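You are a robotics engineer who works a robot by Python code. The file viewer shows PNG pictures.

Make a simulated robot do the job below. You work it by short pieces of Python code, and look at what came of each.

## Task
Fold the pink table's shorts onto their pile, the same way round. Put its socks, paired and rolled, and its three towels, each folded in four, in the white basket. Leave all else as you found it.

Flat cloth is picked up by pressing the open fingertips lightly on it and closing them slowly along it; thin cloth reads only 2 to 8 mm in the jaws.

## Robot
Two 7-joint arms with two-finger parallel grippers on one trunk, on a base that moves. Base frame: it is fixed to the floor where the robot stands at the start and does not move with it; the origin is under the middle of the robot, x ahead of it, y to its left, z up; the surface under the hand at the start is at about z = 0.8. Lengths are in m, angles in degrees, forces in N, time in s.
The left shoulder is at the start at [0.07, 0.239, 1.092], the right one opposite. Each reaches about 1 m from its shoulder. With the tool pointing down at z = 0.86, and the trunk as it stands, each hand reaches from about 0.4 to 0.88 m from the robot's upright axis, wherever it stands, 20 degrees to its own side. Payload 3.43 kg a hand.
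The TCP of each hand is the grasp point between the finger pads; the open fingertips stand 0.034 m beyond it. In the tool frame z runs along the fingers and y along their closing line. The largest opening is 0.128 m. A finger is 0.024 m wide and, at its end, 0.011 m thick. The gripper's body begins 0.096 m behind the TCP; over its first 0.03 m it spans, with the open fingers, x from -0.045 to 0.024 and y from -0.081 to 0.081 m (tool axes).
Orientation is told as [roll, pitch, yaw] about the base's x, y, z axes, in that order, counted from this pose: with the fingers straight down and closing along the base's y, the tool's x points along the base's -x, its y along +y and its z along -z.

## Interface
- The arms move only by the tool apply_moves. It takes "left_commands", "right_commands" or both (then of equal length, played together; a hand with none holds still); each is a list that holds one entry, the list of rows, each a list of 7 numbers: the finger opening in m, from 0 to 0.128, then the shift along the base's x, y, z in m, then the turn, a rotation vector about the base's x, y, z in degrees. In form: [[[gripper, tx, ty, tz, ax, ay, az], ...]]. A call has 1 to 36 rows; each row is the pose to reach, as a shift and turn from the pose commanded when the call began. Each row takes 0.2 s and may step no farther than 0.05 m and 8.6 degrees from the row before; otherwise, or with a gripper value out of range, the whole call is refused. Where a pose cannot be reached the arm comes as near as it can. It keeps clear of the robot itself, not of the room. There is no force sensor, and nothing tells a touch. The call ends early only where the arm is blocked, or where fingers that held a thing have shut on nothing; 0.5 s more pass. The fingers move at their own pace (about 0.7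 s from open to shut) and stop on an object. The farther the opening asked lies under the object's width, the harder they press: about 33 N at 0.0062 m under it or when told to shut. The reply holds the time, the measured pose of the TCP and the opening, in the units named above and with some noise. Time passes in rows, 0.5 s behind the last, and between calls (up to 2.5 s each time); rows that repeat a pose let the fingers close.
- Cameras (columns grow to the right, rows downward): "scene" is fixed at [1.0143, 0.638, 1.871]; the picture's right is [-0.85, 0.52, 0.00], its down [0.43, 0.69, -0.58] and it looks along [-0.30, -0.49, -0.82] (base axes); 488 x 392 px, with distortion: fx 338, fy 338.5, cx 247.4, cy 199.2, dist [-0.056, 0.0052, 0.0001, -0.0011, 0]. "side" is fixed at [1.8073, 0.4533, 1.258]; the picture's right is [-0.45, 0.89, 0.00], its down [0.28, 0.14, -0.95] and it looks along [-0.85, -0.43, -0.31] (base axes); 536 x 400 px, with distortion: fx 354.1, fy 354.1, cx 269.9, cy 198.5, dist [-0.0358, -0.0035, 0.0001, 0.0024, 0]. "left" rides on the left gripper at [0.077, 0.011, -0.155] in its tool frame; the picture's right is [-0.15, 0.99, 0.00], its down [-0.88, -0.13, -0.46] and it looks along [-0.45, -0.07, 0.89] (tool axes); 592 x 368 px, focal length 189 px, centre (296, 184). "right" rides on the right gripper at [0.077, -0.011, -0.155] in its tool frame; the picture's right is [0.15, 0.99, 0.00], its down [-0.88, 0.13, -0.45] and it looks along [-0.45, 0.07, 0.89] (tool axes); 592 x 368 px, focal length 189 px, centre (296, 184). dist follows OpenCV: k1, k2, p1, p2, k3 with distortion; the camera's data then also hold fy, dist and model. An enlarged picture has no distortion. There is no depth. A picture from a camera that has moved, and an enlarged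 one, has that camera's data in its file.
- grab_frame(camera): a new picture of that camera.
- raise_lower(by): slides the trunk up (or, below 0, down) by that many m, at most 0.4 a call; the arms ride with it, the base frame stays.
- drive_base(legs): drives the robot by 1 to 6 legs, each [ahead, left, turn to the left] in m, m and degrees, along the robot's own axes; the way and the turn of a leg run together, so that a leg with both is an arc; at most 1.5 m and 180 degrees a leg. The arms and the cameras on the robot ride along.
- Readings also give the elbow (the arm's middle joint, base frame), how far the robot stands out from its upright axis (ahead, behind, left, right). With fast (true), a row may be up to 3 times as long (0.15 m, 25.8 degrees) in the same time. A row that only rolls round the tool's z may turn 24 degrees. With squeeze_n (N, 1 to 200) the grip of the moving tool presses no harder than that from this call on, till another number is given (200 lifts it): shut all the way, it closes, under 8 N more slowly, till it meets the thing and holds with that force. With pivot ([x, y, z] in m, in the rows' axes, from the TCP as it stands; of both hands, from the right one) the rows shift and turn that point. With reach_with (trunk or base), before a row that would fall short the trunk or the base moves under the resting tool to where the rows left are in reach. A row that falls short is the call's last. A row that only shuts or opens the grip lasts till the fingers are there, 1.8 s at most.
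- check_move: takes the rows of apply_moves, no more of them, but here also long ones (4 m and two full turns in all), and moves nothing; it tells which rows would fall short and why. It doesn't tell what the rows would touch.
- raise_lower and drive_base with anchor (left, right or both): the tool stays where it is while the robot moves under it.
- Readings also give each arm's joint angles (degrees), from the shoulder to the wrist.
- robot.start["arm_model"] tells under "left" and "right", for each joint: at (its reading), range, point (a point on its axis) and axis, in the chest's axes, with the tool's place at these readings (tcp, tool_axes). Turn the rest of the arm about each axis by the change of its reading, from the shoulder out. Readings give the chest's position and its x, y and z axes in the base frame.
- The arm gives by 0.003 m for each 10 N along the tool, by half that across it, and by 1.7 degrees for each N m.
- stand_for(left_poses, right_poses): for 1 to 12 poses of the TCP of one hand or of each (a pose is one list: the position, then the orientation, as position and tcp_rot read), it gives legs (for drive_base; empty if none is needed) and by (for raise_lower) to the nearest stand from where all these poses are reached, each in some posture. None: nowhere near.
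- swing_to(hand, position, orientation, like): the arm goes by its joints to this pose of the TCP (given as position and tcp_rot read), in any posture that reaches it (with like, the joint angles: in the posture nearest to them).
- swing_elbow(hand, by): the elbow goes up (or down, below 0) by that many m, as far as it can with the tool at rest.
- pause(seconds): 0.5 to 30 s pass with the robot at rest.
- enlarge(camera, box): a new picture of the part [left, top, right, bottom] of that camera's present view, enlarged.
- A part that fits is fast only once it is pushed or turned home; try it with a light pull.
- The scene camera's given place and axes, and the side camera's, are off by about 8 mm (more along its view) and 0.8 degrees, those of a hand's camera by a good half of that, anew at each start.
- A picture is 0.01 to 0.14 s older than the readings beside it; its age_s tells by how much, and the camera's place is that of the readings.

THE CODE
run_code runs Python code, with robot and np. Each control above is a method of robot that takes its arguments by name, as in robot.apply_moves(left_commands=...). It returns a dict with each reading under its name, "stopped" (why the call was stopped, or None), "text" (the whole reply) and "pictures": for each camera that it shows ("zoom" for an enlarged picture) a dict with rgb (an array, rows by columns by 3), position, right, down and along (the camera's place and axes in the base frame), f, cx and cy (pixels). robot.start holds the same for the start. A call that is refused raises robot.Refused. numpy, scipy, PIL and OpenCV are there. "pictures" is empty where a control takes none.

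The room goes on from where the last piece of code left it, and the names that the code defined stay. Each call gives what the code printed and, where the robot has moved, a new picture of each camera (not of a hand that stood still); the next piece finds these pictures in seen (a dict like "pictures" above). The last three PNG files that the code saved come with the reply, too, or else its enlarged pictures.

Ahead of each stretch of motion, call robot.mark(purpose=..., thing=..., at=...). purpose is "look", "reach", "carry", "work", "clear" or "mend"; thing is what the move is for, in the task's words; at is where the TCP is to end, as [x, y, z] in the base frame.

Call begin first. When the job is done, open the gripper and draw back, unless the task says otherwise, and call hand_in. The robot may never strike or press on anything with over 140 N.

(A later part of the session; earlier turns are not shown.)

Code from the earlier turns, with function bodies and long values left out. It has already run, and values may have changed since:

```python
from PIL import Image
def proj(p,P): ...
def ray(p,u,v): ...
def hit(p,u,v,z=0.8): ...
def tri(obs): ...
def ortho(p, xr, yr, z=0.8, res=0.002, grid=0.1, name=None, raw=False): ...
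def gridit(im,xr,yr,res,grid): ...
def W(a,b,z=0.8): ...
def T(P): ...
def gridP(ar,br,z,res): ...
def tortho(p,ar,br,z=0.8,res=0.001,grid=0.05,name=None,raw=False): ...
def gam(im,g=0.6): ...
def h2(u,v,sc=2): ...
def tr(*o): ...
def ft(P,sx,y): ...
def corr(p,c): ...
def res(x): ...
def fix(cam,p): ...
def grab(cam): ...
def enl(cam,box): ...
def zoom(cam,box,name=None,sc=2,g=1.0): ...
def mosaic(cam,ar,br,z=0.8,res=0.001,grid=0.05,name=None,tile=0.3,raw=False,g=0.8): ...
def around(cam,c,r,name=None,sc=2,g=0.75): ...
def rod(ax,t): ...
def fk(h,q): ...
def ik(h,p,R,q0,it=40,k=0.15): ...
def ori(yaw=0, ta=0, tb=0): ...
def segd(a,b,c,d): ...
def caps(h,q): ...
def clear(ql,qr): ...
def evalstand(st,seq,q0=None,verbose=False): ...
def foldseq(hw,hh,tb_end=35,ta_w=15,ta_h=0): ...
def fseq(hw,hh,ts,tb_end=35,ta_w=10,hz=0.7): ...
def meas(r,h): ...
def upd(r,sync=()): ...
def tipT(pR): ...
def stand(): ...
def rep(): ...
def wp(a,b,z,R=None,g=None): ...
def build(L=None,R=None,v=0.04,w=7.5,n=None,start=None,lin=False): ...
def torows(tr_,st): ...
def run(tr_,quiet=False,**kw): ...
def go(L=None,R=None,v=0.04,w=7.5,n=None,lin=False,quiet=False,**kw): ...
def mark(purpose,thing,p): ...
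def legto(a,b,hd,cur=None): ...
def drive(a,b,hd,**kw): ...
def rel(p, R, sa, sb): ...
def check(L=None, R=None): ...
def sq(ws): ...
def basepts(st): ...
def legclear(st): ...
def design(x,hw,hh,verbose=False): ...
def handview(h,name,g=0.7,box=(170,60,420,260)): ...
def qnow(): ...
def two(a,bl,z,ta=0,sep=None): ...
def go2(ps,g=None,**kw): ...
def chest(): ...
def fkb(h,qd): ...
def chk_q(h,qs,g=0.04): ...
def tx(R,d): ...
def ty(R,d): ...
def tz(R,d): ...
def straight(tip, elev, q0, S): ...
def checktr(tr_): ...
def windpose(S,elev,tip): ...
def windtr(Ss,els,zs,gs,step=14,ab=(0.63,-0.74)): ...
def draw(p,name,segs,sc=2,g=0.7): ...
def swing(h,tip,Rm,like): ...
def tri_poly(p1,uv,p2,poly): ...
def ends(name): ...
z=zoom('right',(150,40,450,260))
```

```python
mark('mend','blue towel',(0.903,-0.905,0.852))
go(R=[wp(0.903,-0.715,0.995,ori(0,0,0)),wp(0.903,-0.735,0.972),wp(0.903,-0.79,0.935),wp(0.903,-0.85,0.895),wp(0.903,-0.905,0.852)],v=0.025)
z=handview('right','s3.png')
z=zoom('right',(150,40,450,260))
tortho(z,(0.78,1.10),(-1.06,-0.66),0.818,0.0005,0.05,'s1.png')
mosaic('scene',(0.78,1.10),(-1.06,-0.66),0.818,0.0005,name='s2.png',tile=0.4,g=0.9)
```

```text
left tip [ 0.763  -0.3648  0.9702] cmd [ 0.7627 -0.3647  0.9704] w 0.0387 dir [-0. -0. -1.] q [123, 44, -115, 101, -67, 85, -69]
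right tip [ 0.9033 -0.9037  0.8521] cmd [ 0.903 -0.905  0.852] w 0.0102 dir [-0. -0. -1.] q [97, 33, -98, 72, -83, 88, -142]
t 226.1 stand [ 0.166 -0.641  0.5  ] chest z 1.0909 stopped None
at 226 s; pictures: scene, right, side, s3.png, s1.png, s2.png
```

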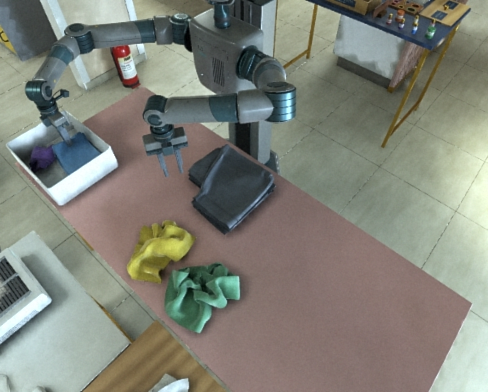

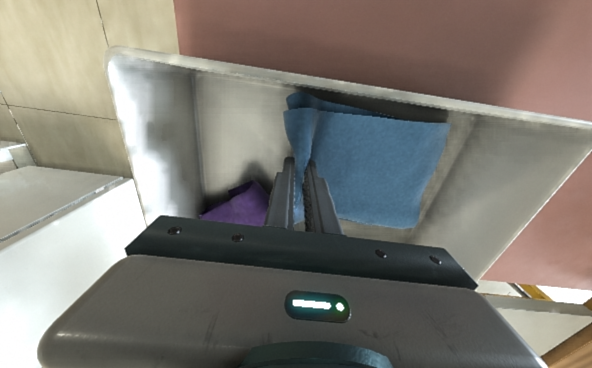

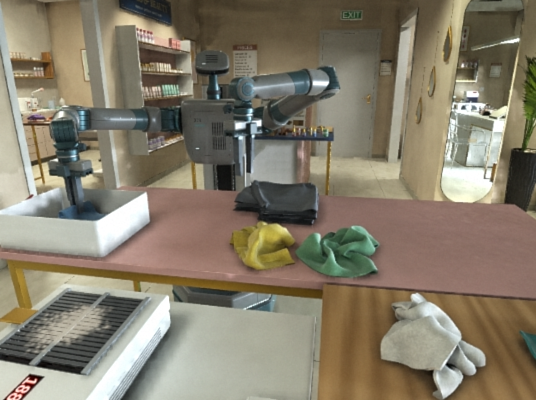

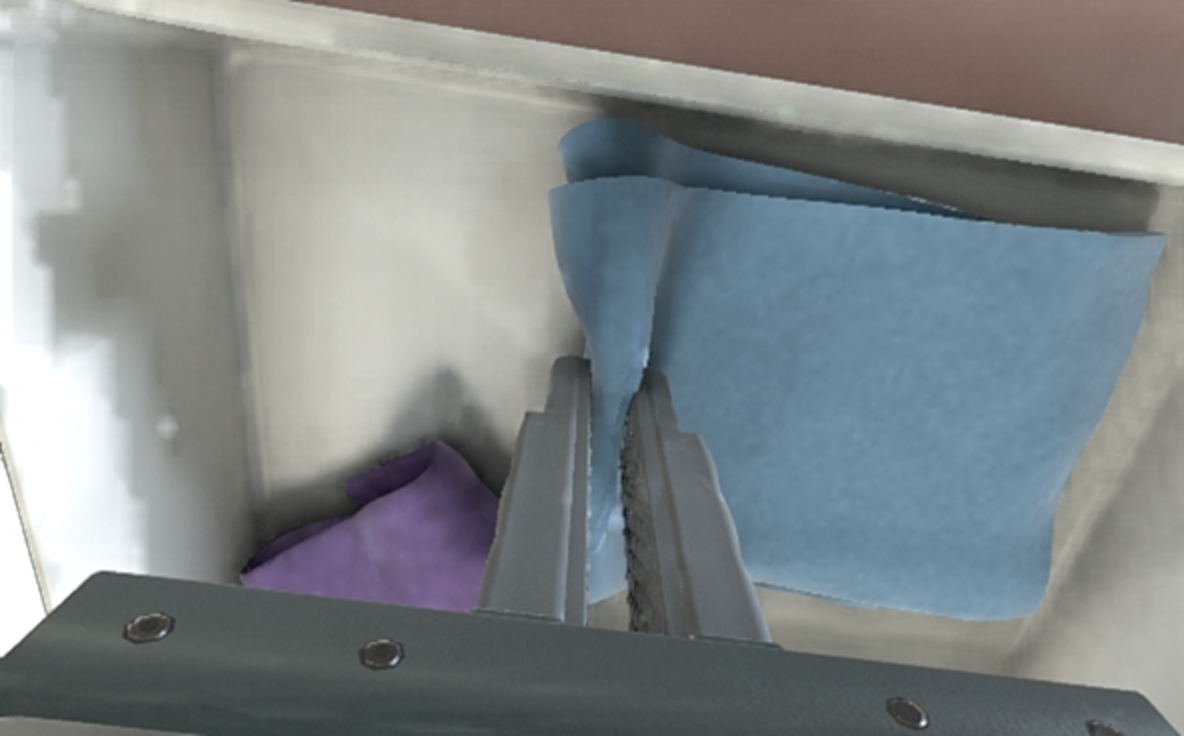

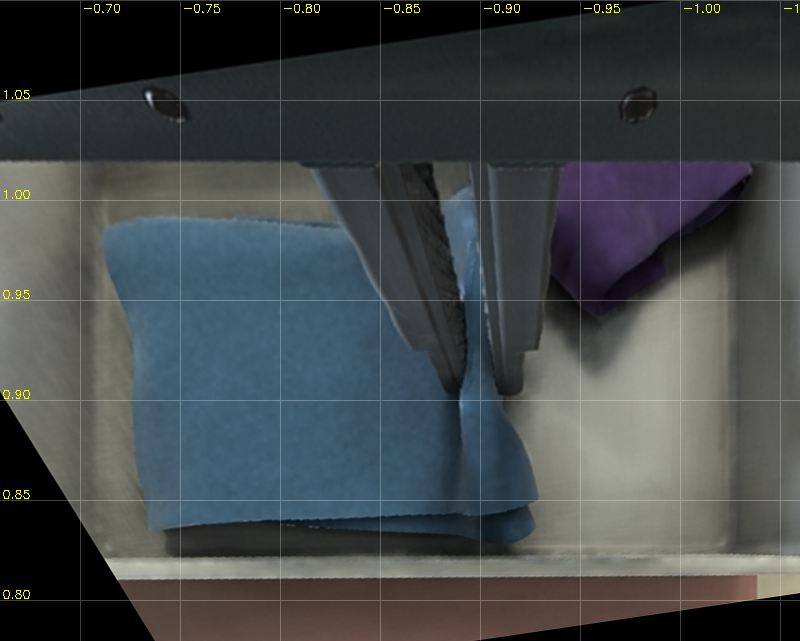

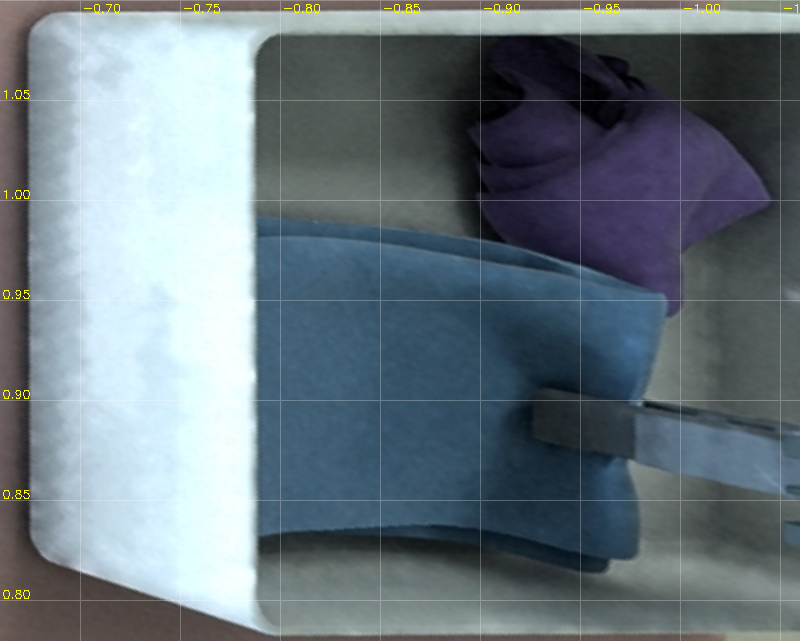

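```python
mark('mend','blue towel',(0.90,-0.95,0.822))
go(R=[wp(0.902,-0.928,0.832),wp(0.90,-0.95,0.822)],v=0.018)
z=handview('right','s3.png')
z=zoom('right',(150,40,450,260))
tortho(z,(0.78,1.10),(-1.06,-0.66),0.818,0.0005,0.05,'s1.png')
mosaic('scene',(0.78,1.10),(-1.06,-0.66),0.818,0.0005,name='s2.png',tile=0.4,g=0.9)
```

```text
left tip [ 0.7627 -0.3649  0.9705] cmd [ 0.7627 -0.3647  0.9704] w 0.0387 dir [ 0.  0. -1.] q [123, 44, -115, 101, -67, 85, -69]
right tip [ 0.9004 -0.9485  0.8234] cmd [ 0.9   -0.95   0.822] w 0.0102 dir [ 0.  0. -1.] q [95, 37, -98, 72, -85, 86, -145]
t 227.4 stand [ 0.166 -0.641  0.5  ] chest z 1.091 stopped None
at 228 s; pictures: scene, right, side, s3.png, s1.png, s2.png
```

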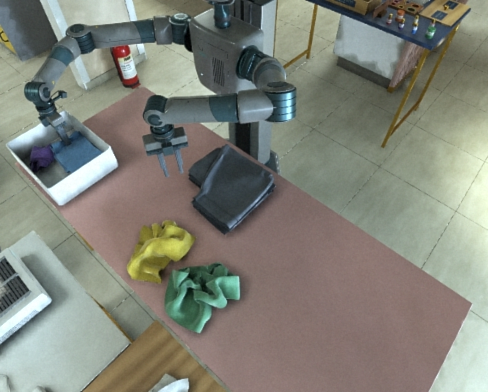

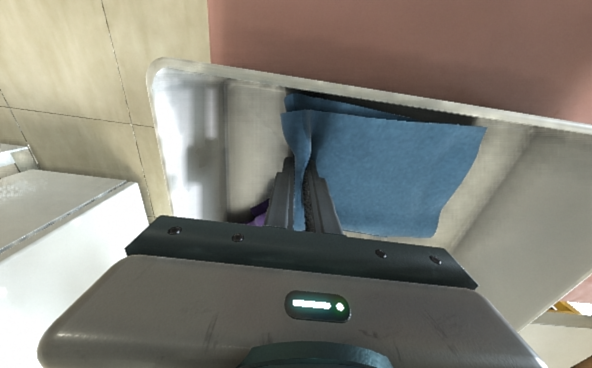

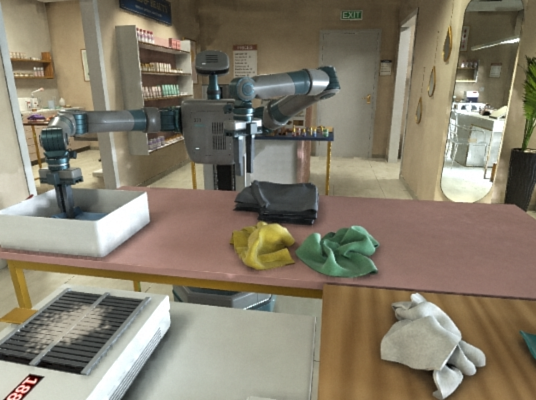

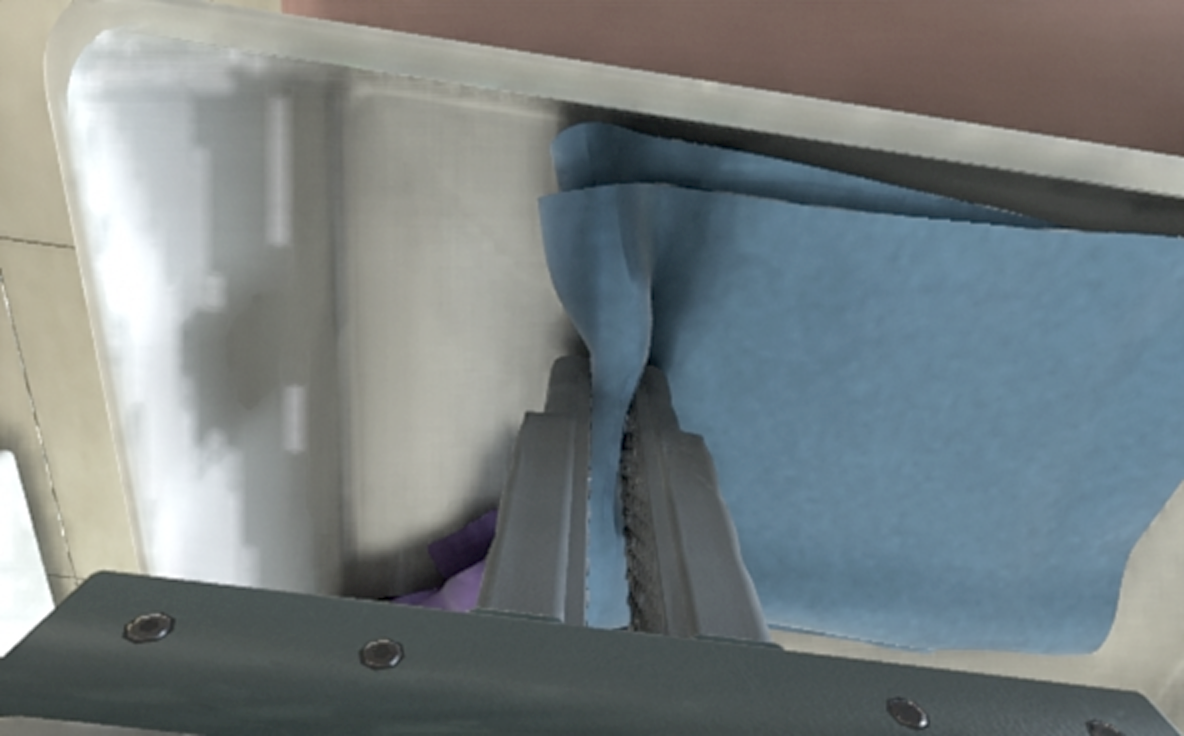

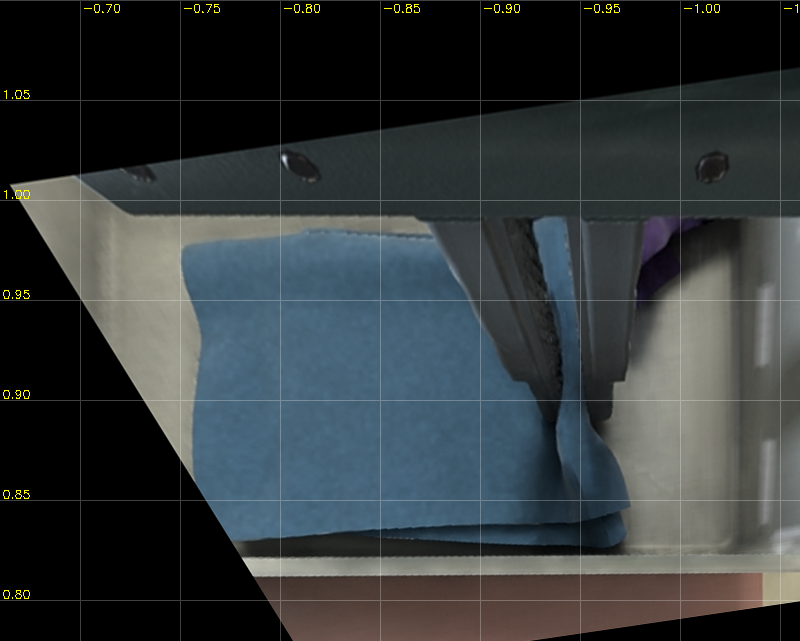

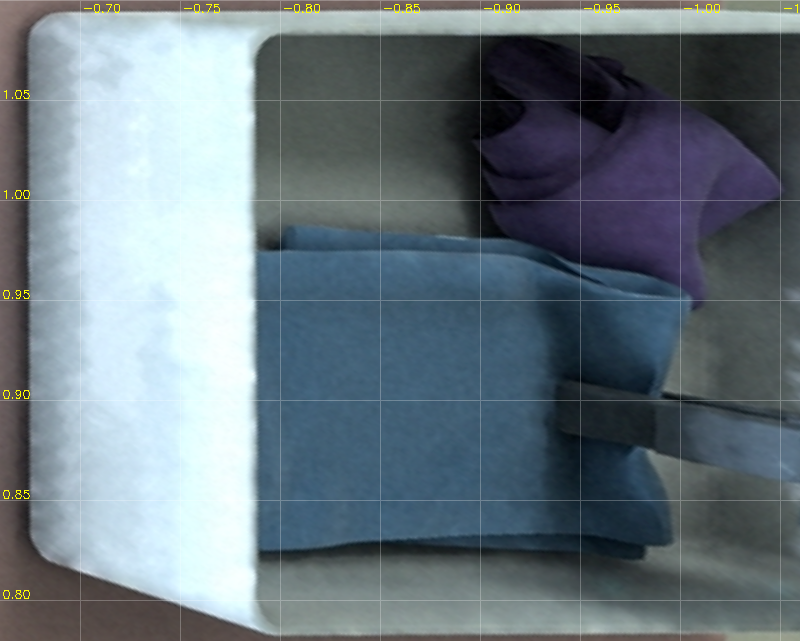

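```python
mark('mend','blue towel',(0.925,-0.79,1.045))
tr_=build(R=[wp(0.905,-0.925,0.90),wp(0.918,-0.86,1.0),wp(0.93,-0.82,1.045,ori(-14,0,0)),wp(0.925,-0.79,1.045,ori(-170,0,0))],v=0.035,w=16)
print(len(tr_['right']), checktr(tr_))
try:
    run(tr_)
except robot.Refused as e:
    print('refused',e)
around('scene',(0.93,-0.80,0.90),0.24,'s1.png',1.0)
around('side',(0.93,-0.80,0.92),0.24,'s2.png',1.0)
handview('right','s3.png')
```

```text
19 every row is in reach
refused row 10 steps farther than a row can; nothing moved
at 228 s; pictures: scene, side, s1.png, s2.png, s3.png
```

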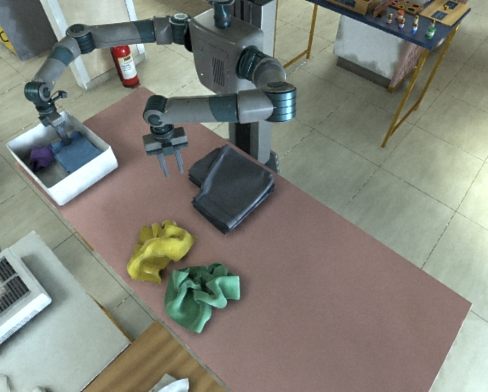

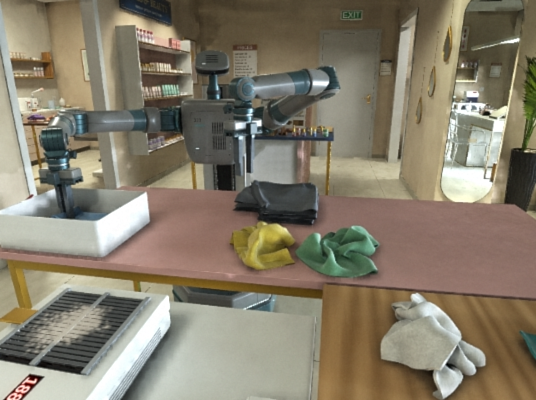

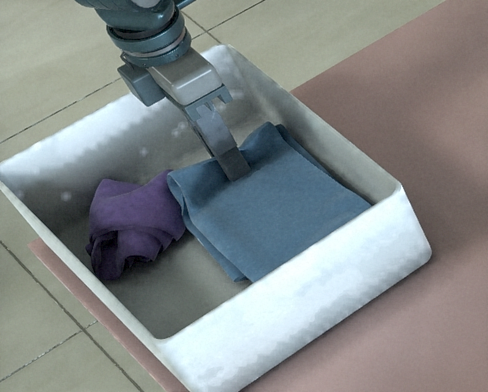

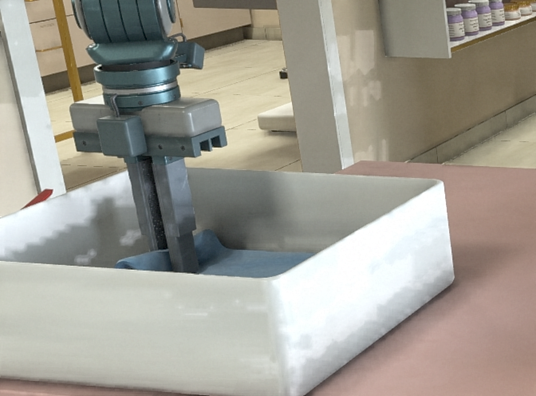

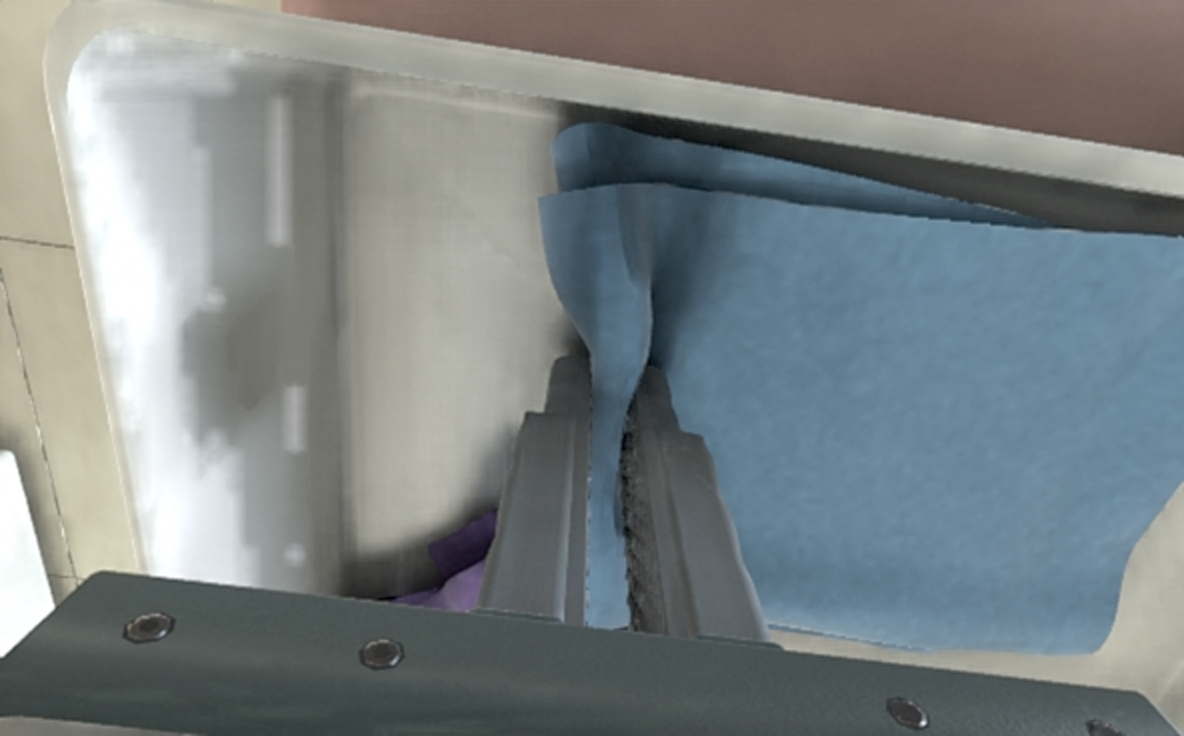

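```python
mark('mend','blue towel',(0.925,-0.80,1.045))
tr_=build(R=[wp(0.905,-0.925,0.90),wp(0.918,-0.86,1.0),wp(0.925,-0.80,1.045,ori(-16,0,0)),wp(0.925,-0.80,1.045,ori(-172,0,0))],v=0.035,w=18,n=[None,None,3,None])
print(len(tr_['right']), checktr(tr_))
try:
    run(tr_)
except robot.Refused as e:
    print('refused',e)
around('scene',(0.93,-0.80,0.90),0.24,'s1.png',1.0)
around('side',(0.93,-0.80,0.92),0.24,'s2.png',1.0)
handview('right','s3.png')
```

```text
19 every row is in reach
left tip [ 0.763  -0.3644  0.9701] cmd [ 0.7627 -0.3647  0.9704] w 0.0387 dir [-0. -0. -1.] q [123, 44, -115, 101, -68, 85, -69]
right tip [ 0.9253 -0.7987  1.0455] cmd [ 0.925 -0.8    1.045] w 0.0094 dir [-0.   -0.01 -1.  ] q [115, 15, -107, 50, -66, 98, 26]
t 231.9 stand [ 0.166 -0.641  0.5  ] chest z 1.0922 stopped None
at 233 s; pictures: scene, right, side, s1.png, s2.png, s3.png
```

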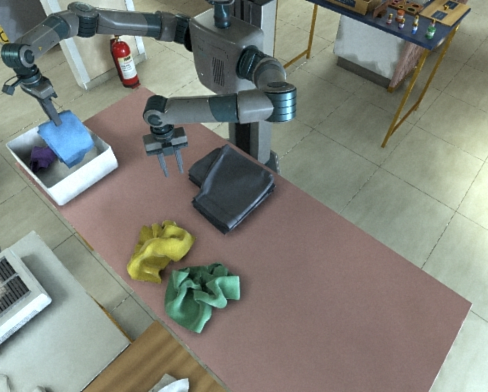

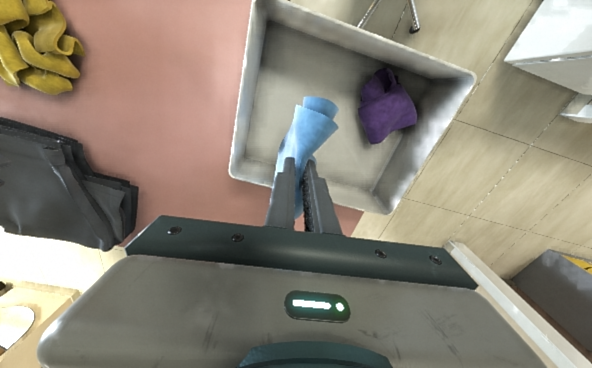

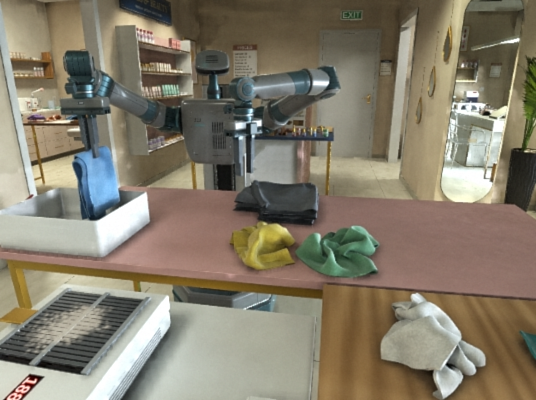

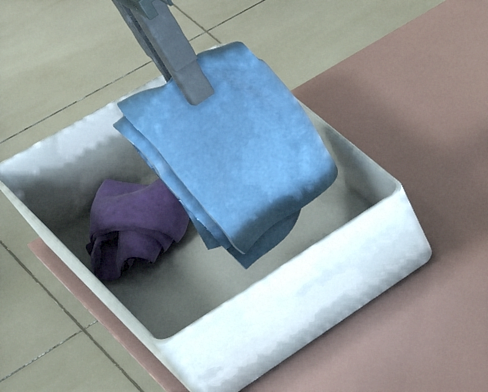

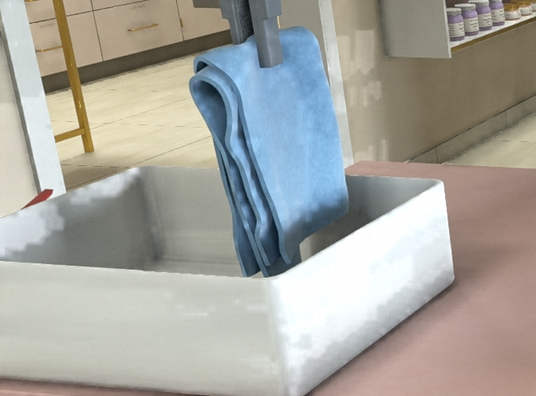

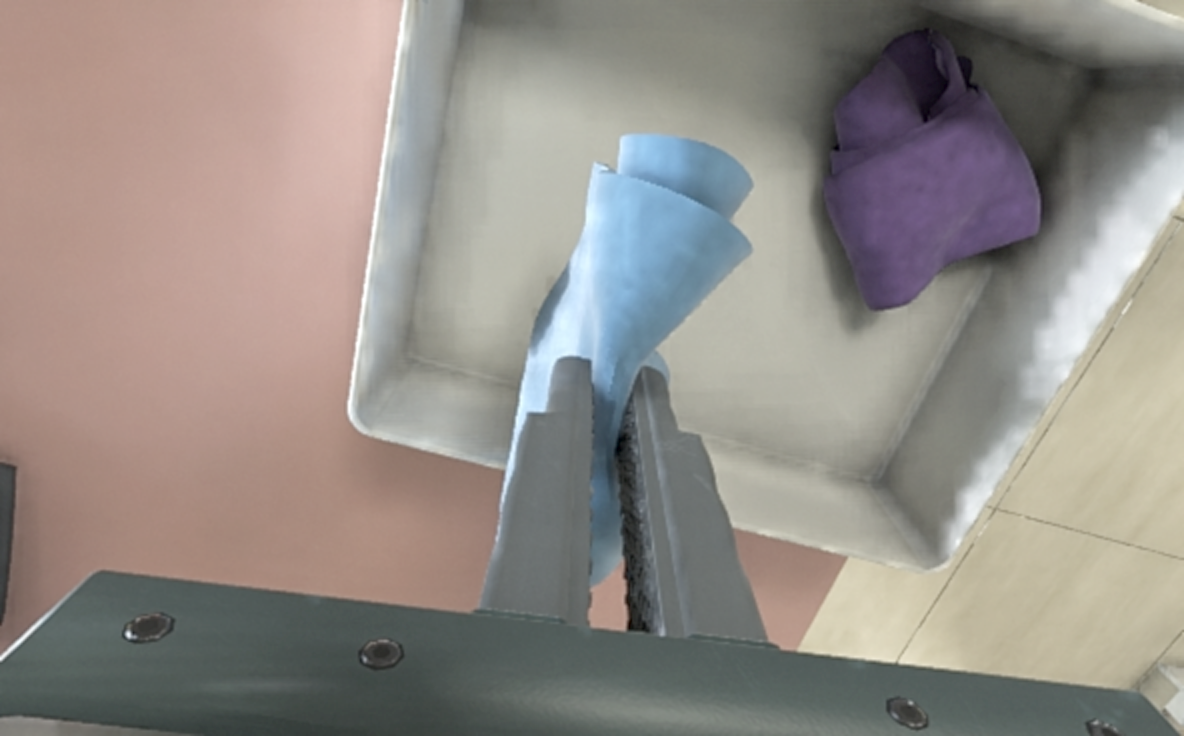

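```python
p1=around('scene',(0.93,-0.80,0.92),0.15,'s1.png',2,1.0)
p2=around('side',(0.93,-0.80,0.95),0.18,'s2.png',2,1.0)
```

```text
at 235 s; pictures: s1.png, s2.png
```

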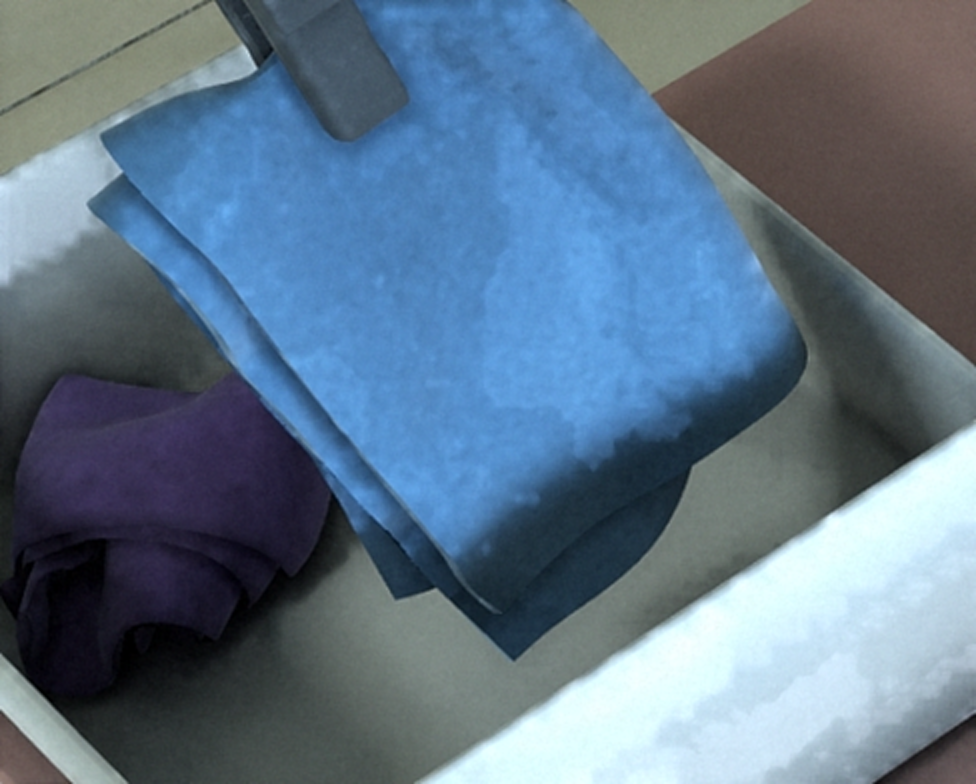

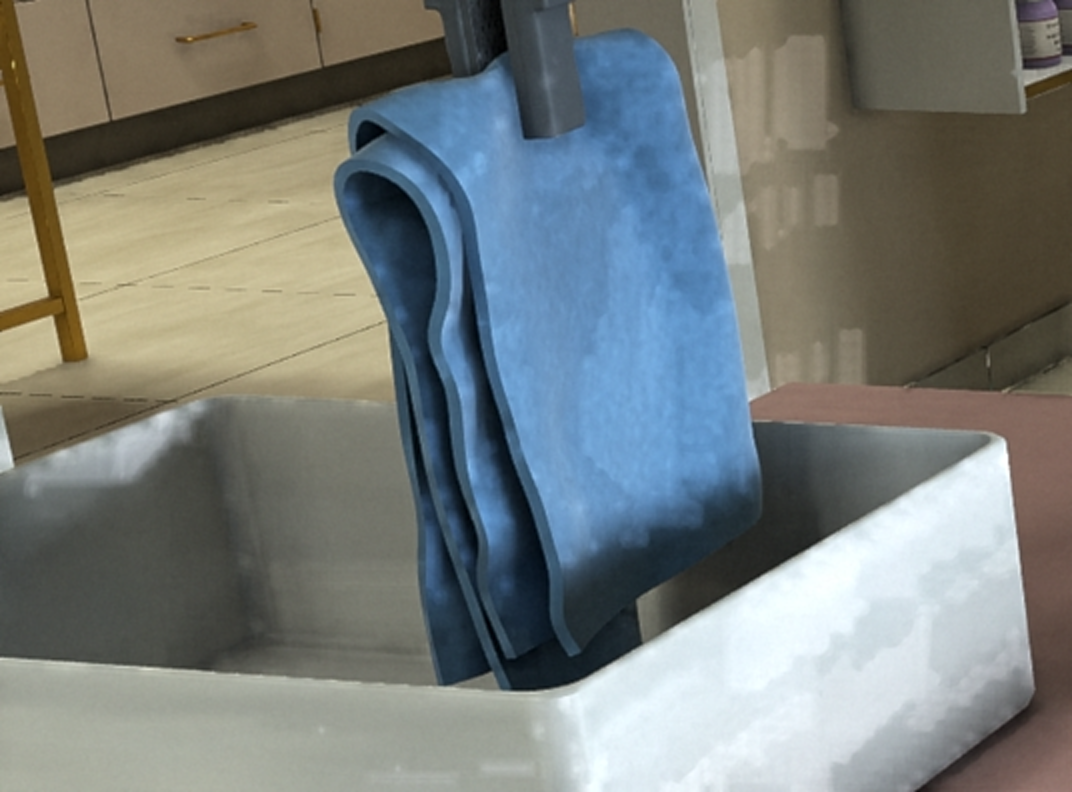

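```python
print(tr((p1,*h2(500,612)),(p2,*h2(575,652))))
print(tr((p1,*h2(395,598)),(p2,*h2(440,690))))
print(tr((p1,*h2(515,660)),(p2,*h2(530,725))))
print(tr((p1,*h2(806,365)),(p2,*h2(761,515))))
print(tr((p1,*h2(100,135)),(p2,*h2(362,108))))
print(tr((p1,*h2(88,205)),(p2,*h2(350,163))))
```

```text
(array([ 0.9699, -0.7741,  0.8725]), array([1.1, 1.1]))
(array([ 0.9878, -0.8148,  0.8631]), array([0.4, 0.4]))
(array([ 0.9729, -0.7903,  0.8427]), array([8.1, 7.5]))
(array([ 0.8428, -0.784 ,  0.881 ]), array([1.6, 1.3]))
(array([ 0.9835, -0.8088,  1.0647]), array([0.7, 0.5]))
(array([ 0.9974, -0.8053,  1.0496]), array([0.6, 0.5]))
at 235 s; pictures: none, as the robot has not moved
```

```python
mark('mend','blue towel',(0.912,-0.905,0.828))
go(R=[wp(0.914,-0.745,1.025,ori(-179.9,0,0)),wp(0.912,-0.728,0.995),wp(0.912,-0.745,0.97),wp(0.912,-0.79,0.935),wp(0.912,-0.845,0.893),wp(0.912,-0.885,0.853),wp(0.912,-0.905,0.828)],v=0.025)
z=handview('right','s3.png',box=(120,50,420,270))
tortho(z,(0.78,1.10),(-1.06,-0.66),0.818,0.0005,0.05,'s1.png')
mosaic('scene',(0.78,1.10),(-1.06,-0.66),0.818,0.0005,name='s2.png',tile=0.4,g=0.9)
```

```text
left tip [ 0.763  -0.365   0.9704] cmd [ 0.7627 -0.3647  0.9704] w 0.0387 dir [ 0.  0. -1.] q [123, 44, -115, 101, -68, 85, -69]
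right tip [ 0.9123 -0.9041  0.8286] cmd [ 0.912 -0.905  0.828] w 0.0094 dir [-0.  0. -1.] q [102, 30, -113, 69, -74, 78, 36]
t 239.4 stand [ 0.166 -0.641  0.5  ] chest z 1.0927 stopped None
at 240 s; pictures: scene, right, side, s3.png, s1.png, s2.png
```

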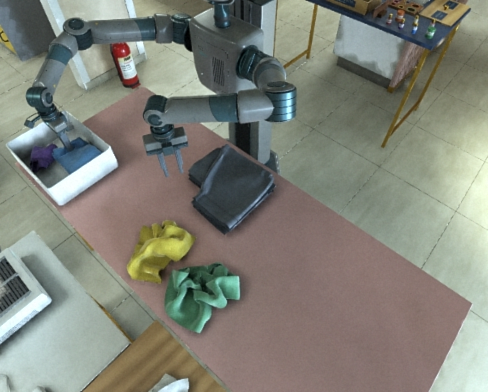

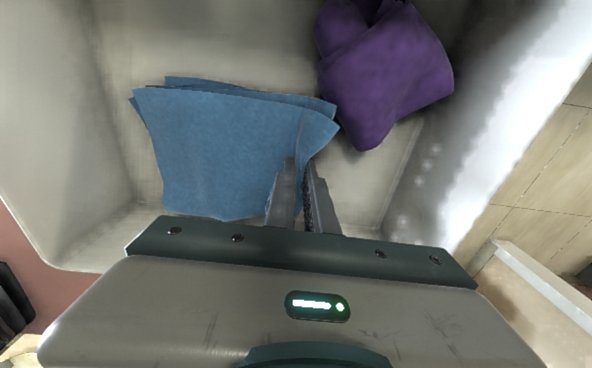

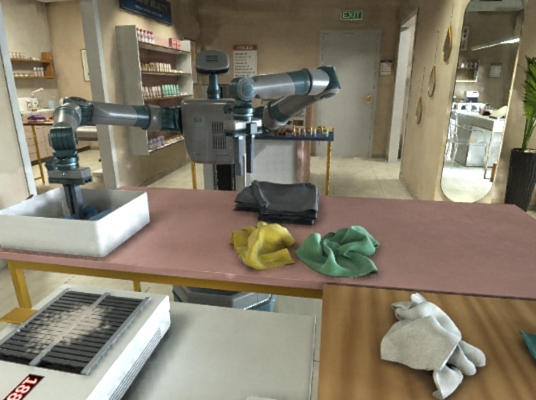

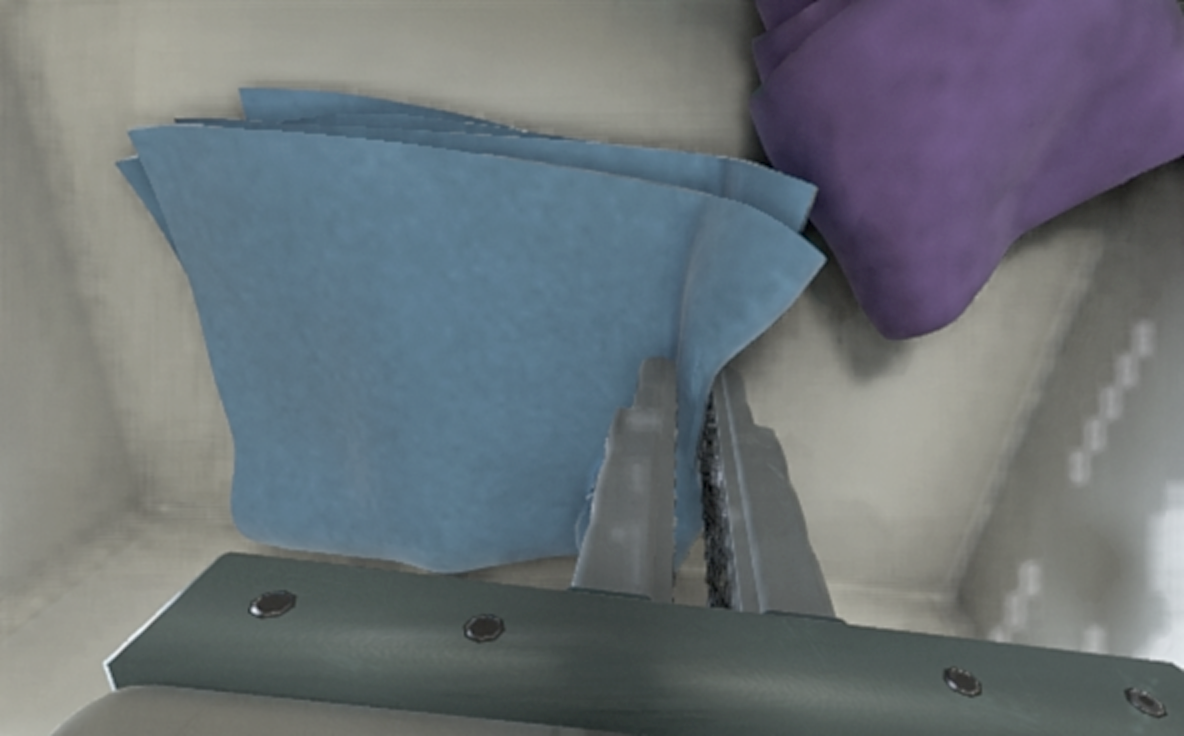

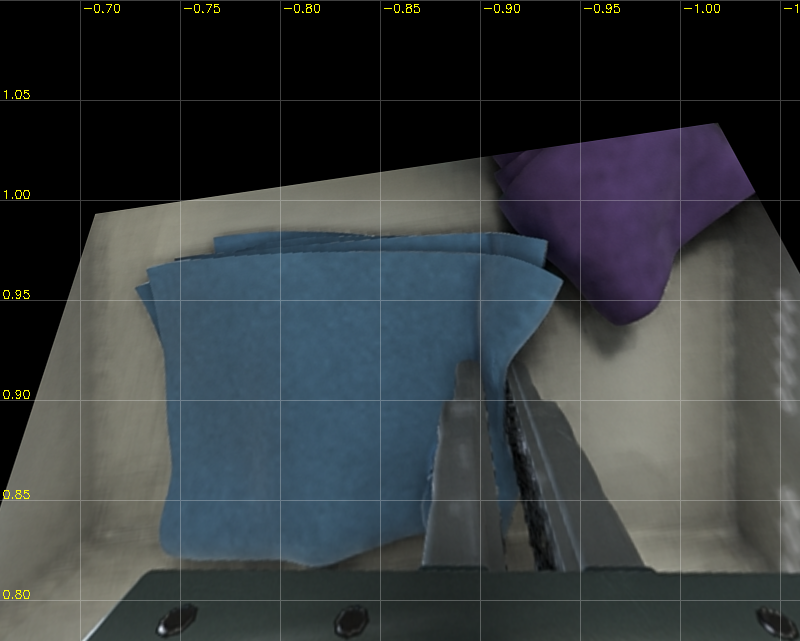

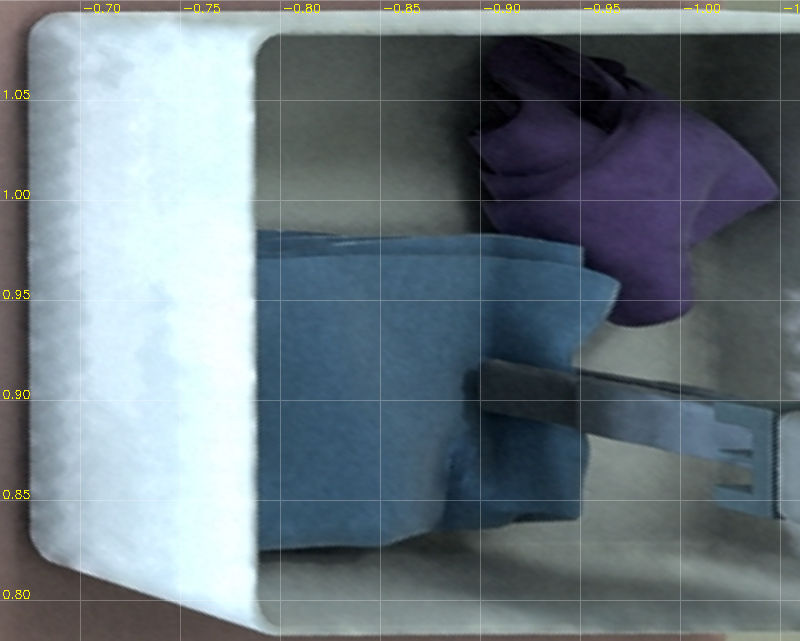

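```python
ps=around('scene',(0.95,-0.28,0.82),0.17,'s1.png',2,0.8)
pd=around('side',(0.95,-0.28,0.82),0.17,'s2.png',2,0.8)
pl=grab('left')
uv=proj(pl,W(0.95,-0.28,0.82)); print(uv)
Image.fromarray(pl['rgb']).save('s3.png')
```

```text
[252.28813047 220.61019319]
at 240 s; pictures: s1.png, s2.png, s3.png
```

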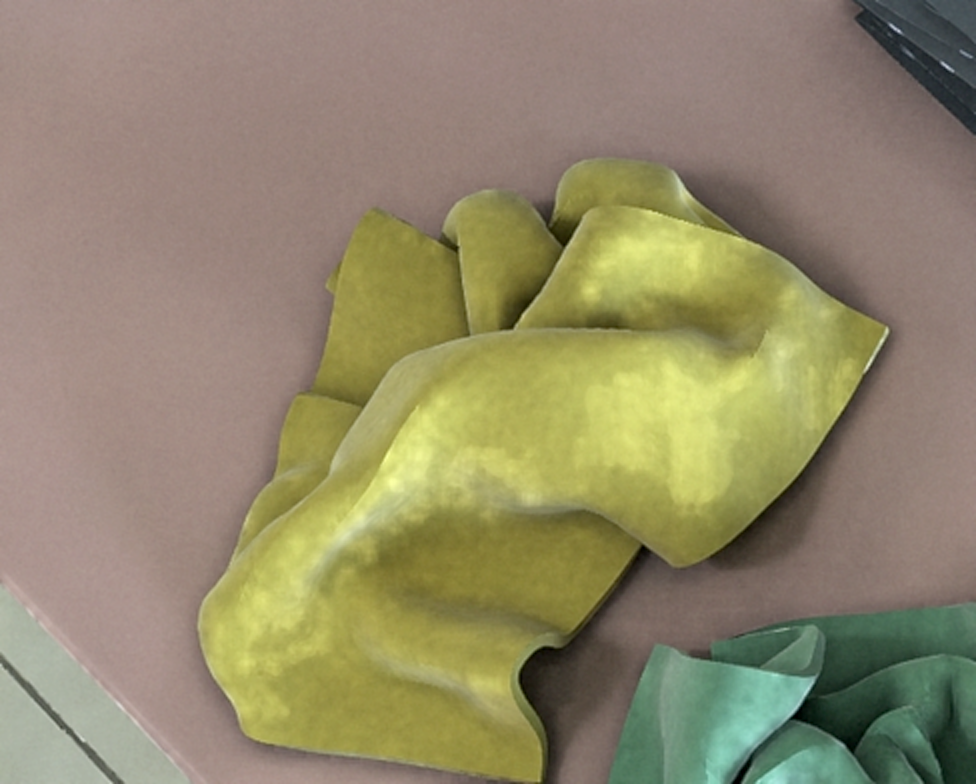

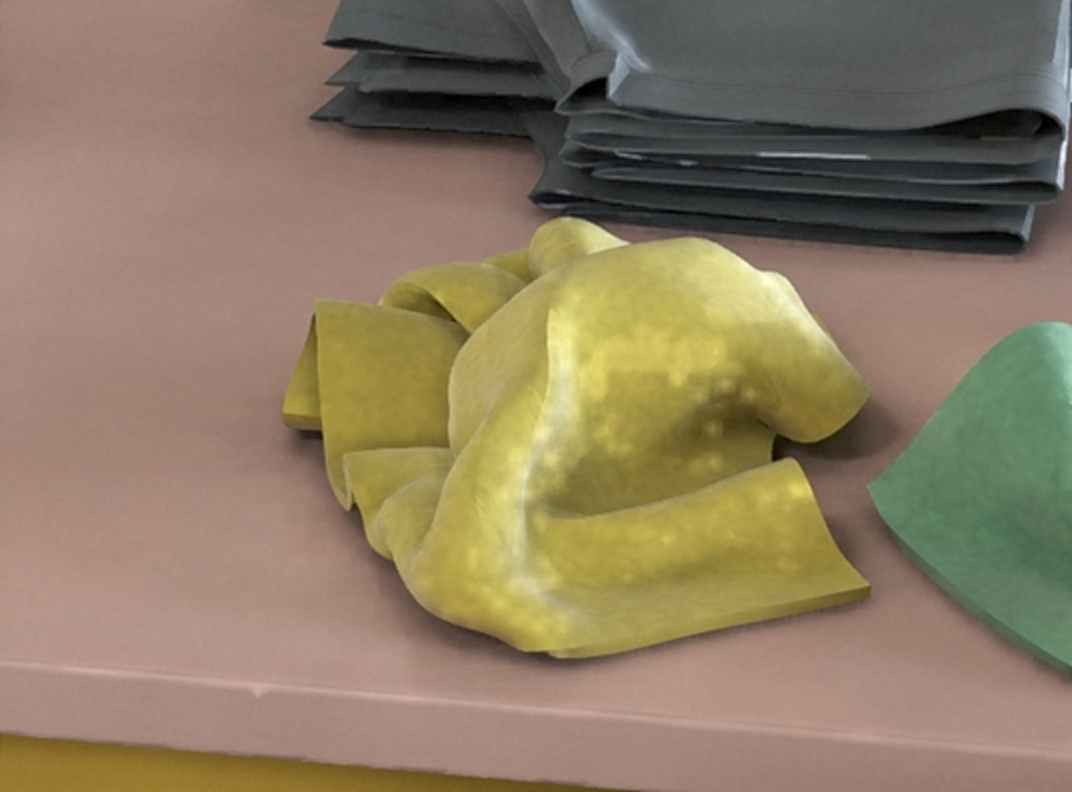

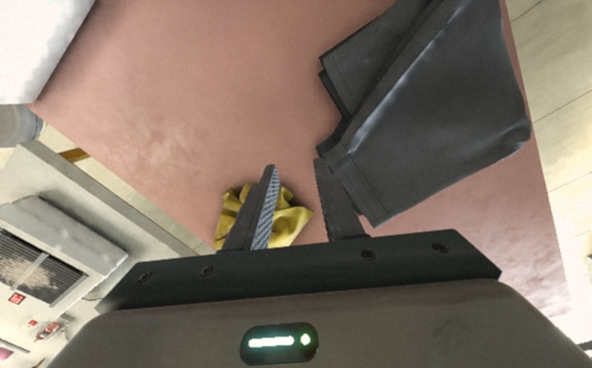

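```python
mark('clear','blue towel',(0.90,-0.88,0.98))
go(R=[wp(0.912,-0.910,0.829,None,0.034),wp(0.912,-0.914,0.845,None,0.04),wp(0.91,-0.91,0.90),wp(0.90,-0.88,0.98,ori(-170,0,0),0.036)],v=0.035,n=[3,1,None,None])
z=handview('right','s3.png',box=(170,60,420,260))
tortho(z,(0.78,1.10),(-1.06,-0.66),0.818,0.0005,0.05,'s1.png')
p=around('scene',(0.93,-0.86,0.83),0.2,'s2.png',2,0.9)
```

```text
left tip [ 0.7633 -0.365   0.9701] cmd [ 0.7627 -0.3647  0.9704] w 0.0387 dir [-0. -0. -1.] q [123, 44, -115, 101, -67, 85, -69]
right tip [ 0.9006 -0.8793  0.9802] cmd [ 0.9  -0.88  0.98] w 0.0371 dir [-0. -0. -1.] q [113, 28, -110, 67, -68, 91, 26]
t 242.2 stand [ 0.166 -0.641  0.5  ] chest z 1.0909 stopped None
at 242 s; pictures: scene, right, side, s3.png, s1.png, s2.png
```

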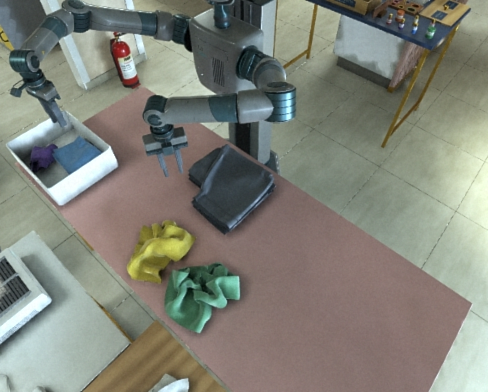

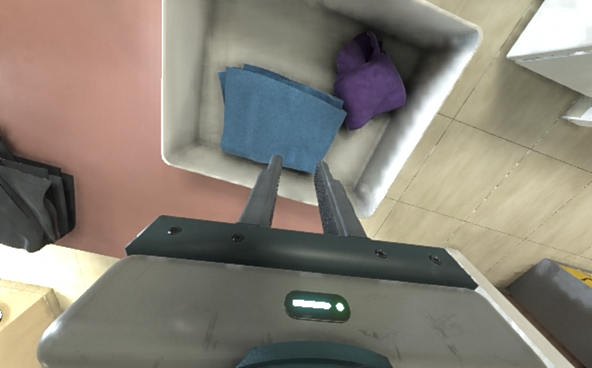

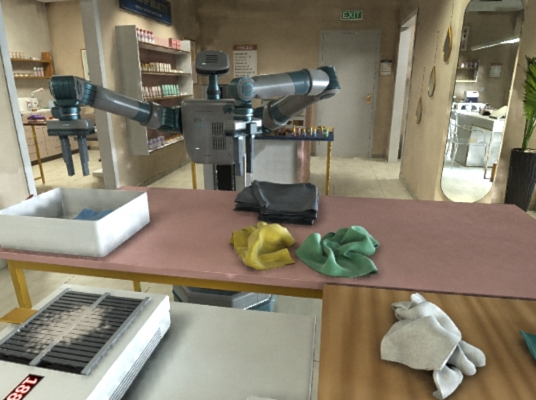

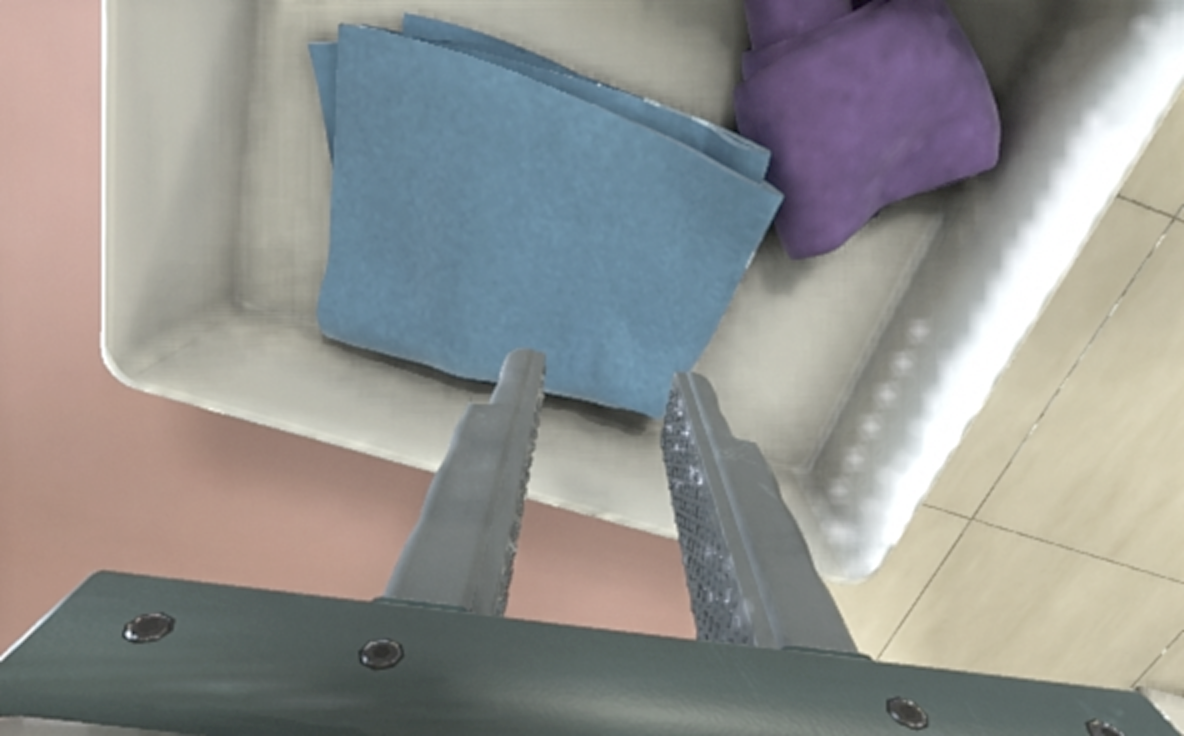

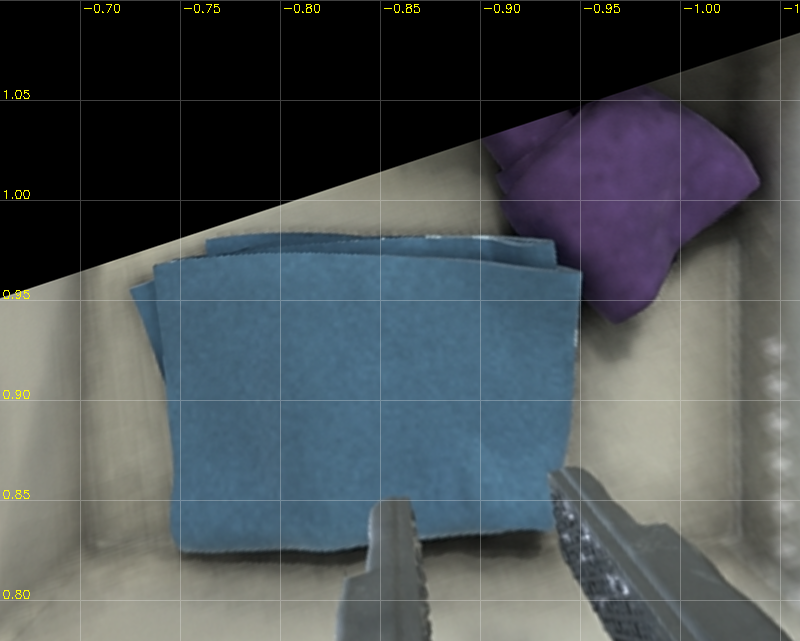

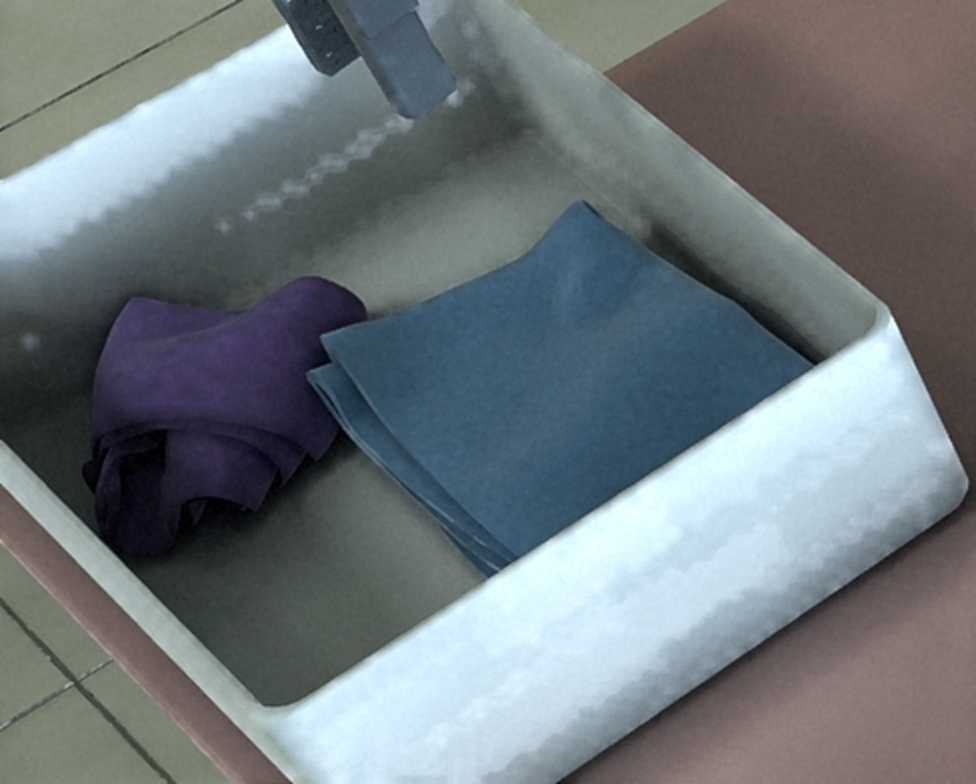

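```python
print(tr((ps,*h2(328,288)),(pd,*h2(283,418))))
print(tr((ps,*h2(375,209)),(pd,*h2(317,299))))
print(tr((ps,*h2(541,781)),(pd,*h2(868,588))))
print(tr((ps,*h2(886,328)),(pd,*h2(868,395))))
print(tr((ps,*h2(300,394)),(pd,*h2(345,453))))
print(tr((ps,*h2(245,735)),(pd,*h2(550,650))))
for st in [(0.2,-0.28,0),(0.2,-0.25,-10),(0.2,-0.22,-15),(0.2,-0.2,-20)]:
    print(st,check(L=[(st,(1.032,-0.183,0.90),ori(101,5)),(st,(1.032,-0.183,0.80),ori(101,5))],R=[(st,(0.93,-0.385,0.90),ori(-175)),(st,(0.93,-0.385,0.80),ori(-175))]))
```

```text
(array([ 0.9612, -0.3636,  0.8118]), array([0.1, 0.1]))
(array([ 0.9354, -0.3578,  0.8427]), array([0.8, 0.9]))
(array([ 1.0293, -0.1656,  0.8043]), array([0.3, 0.4]))
(array([ 0.833 , -0.199 ,  0.7827]), array([20.2, 20.9]))
(array([ 0.9955, -0.3331,  0.818 ]), array([0.5, 0.6]))
(array([ 1.0853, -0.2501,  0.8071]), array([0.2, 0.2]))
(0.2, -0.28, 0) every row is in reach
(0.2, -0.25, -10) every row is in reach
(0.2, -0.22, -15) every row is in reach
(0.2, -0.2, -20) every row is in reach
at 242 s; pictures: scene, side
```

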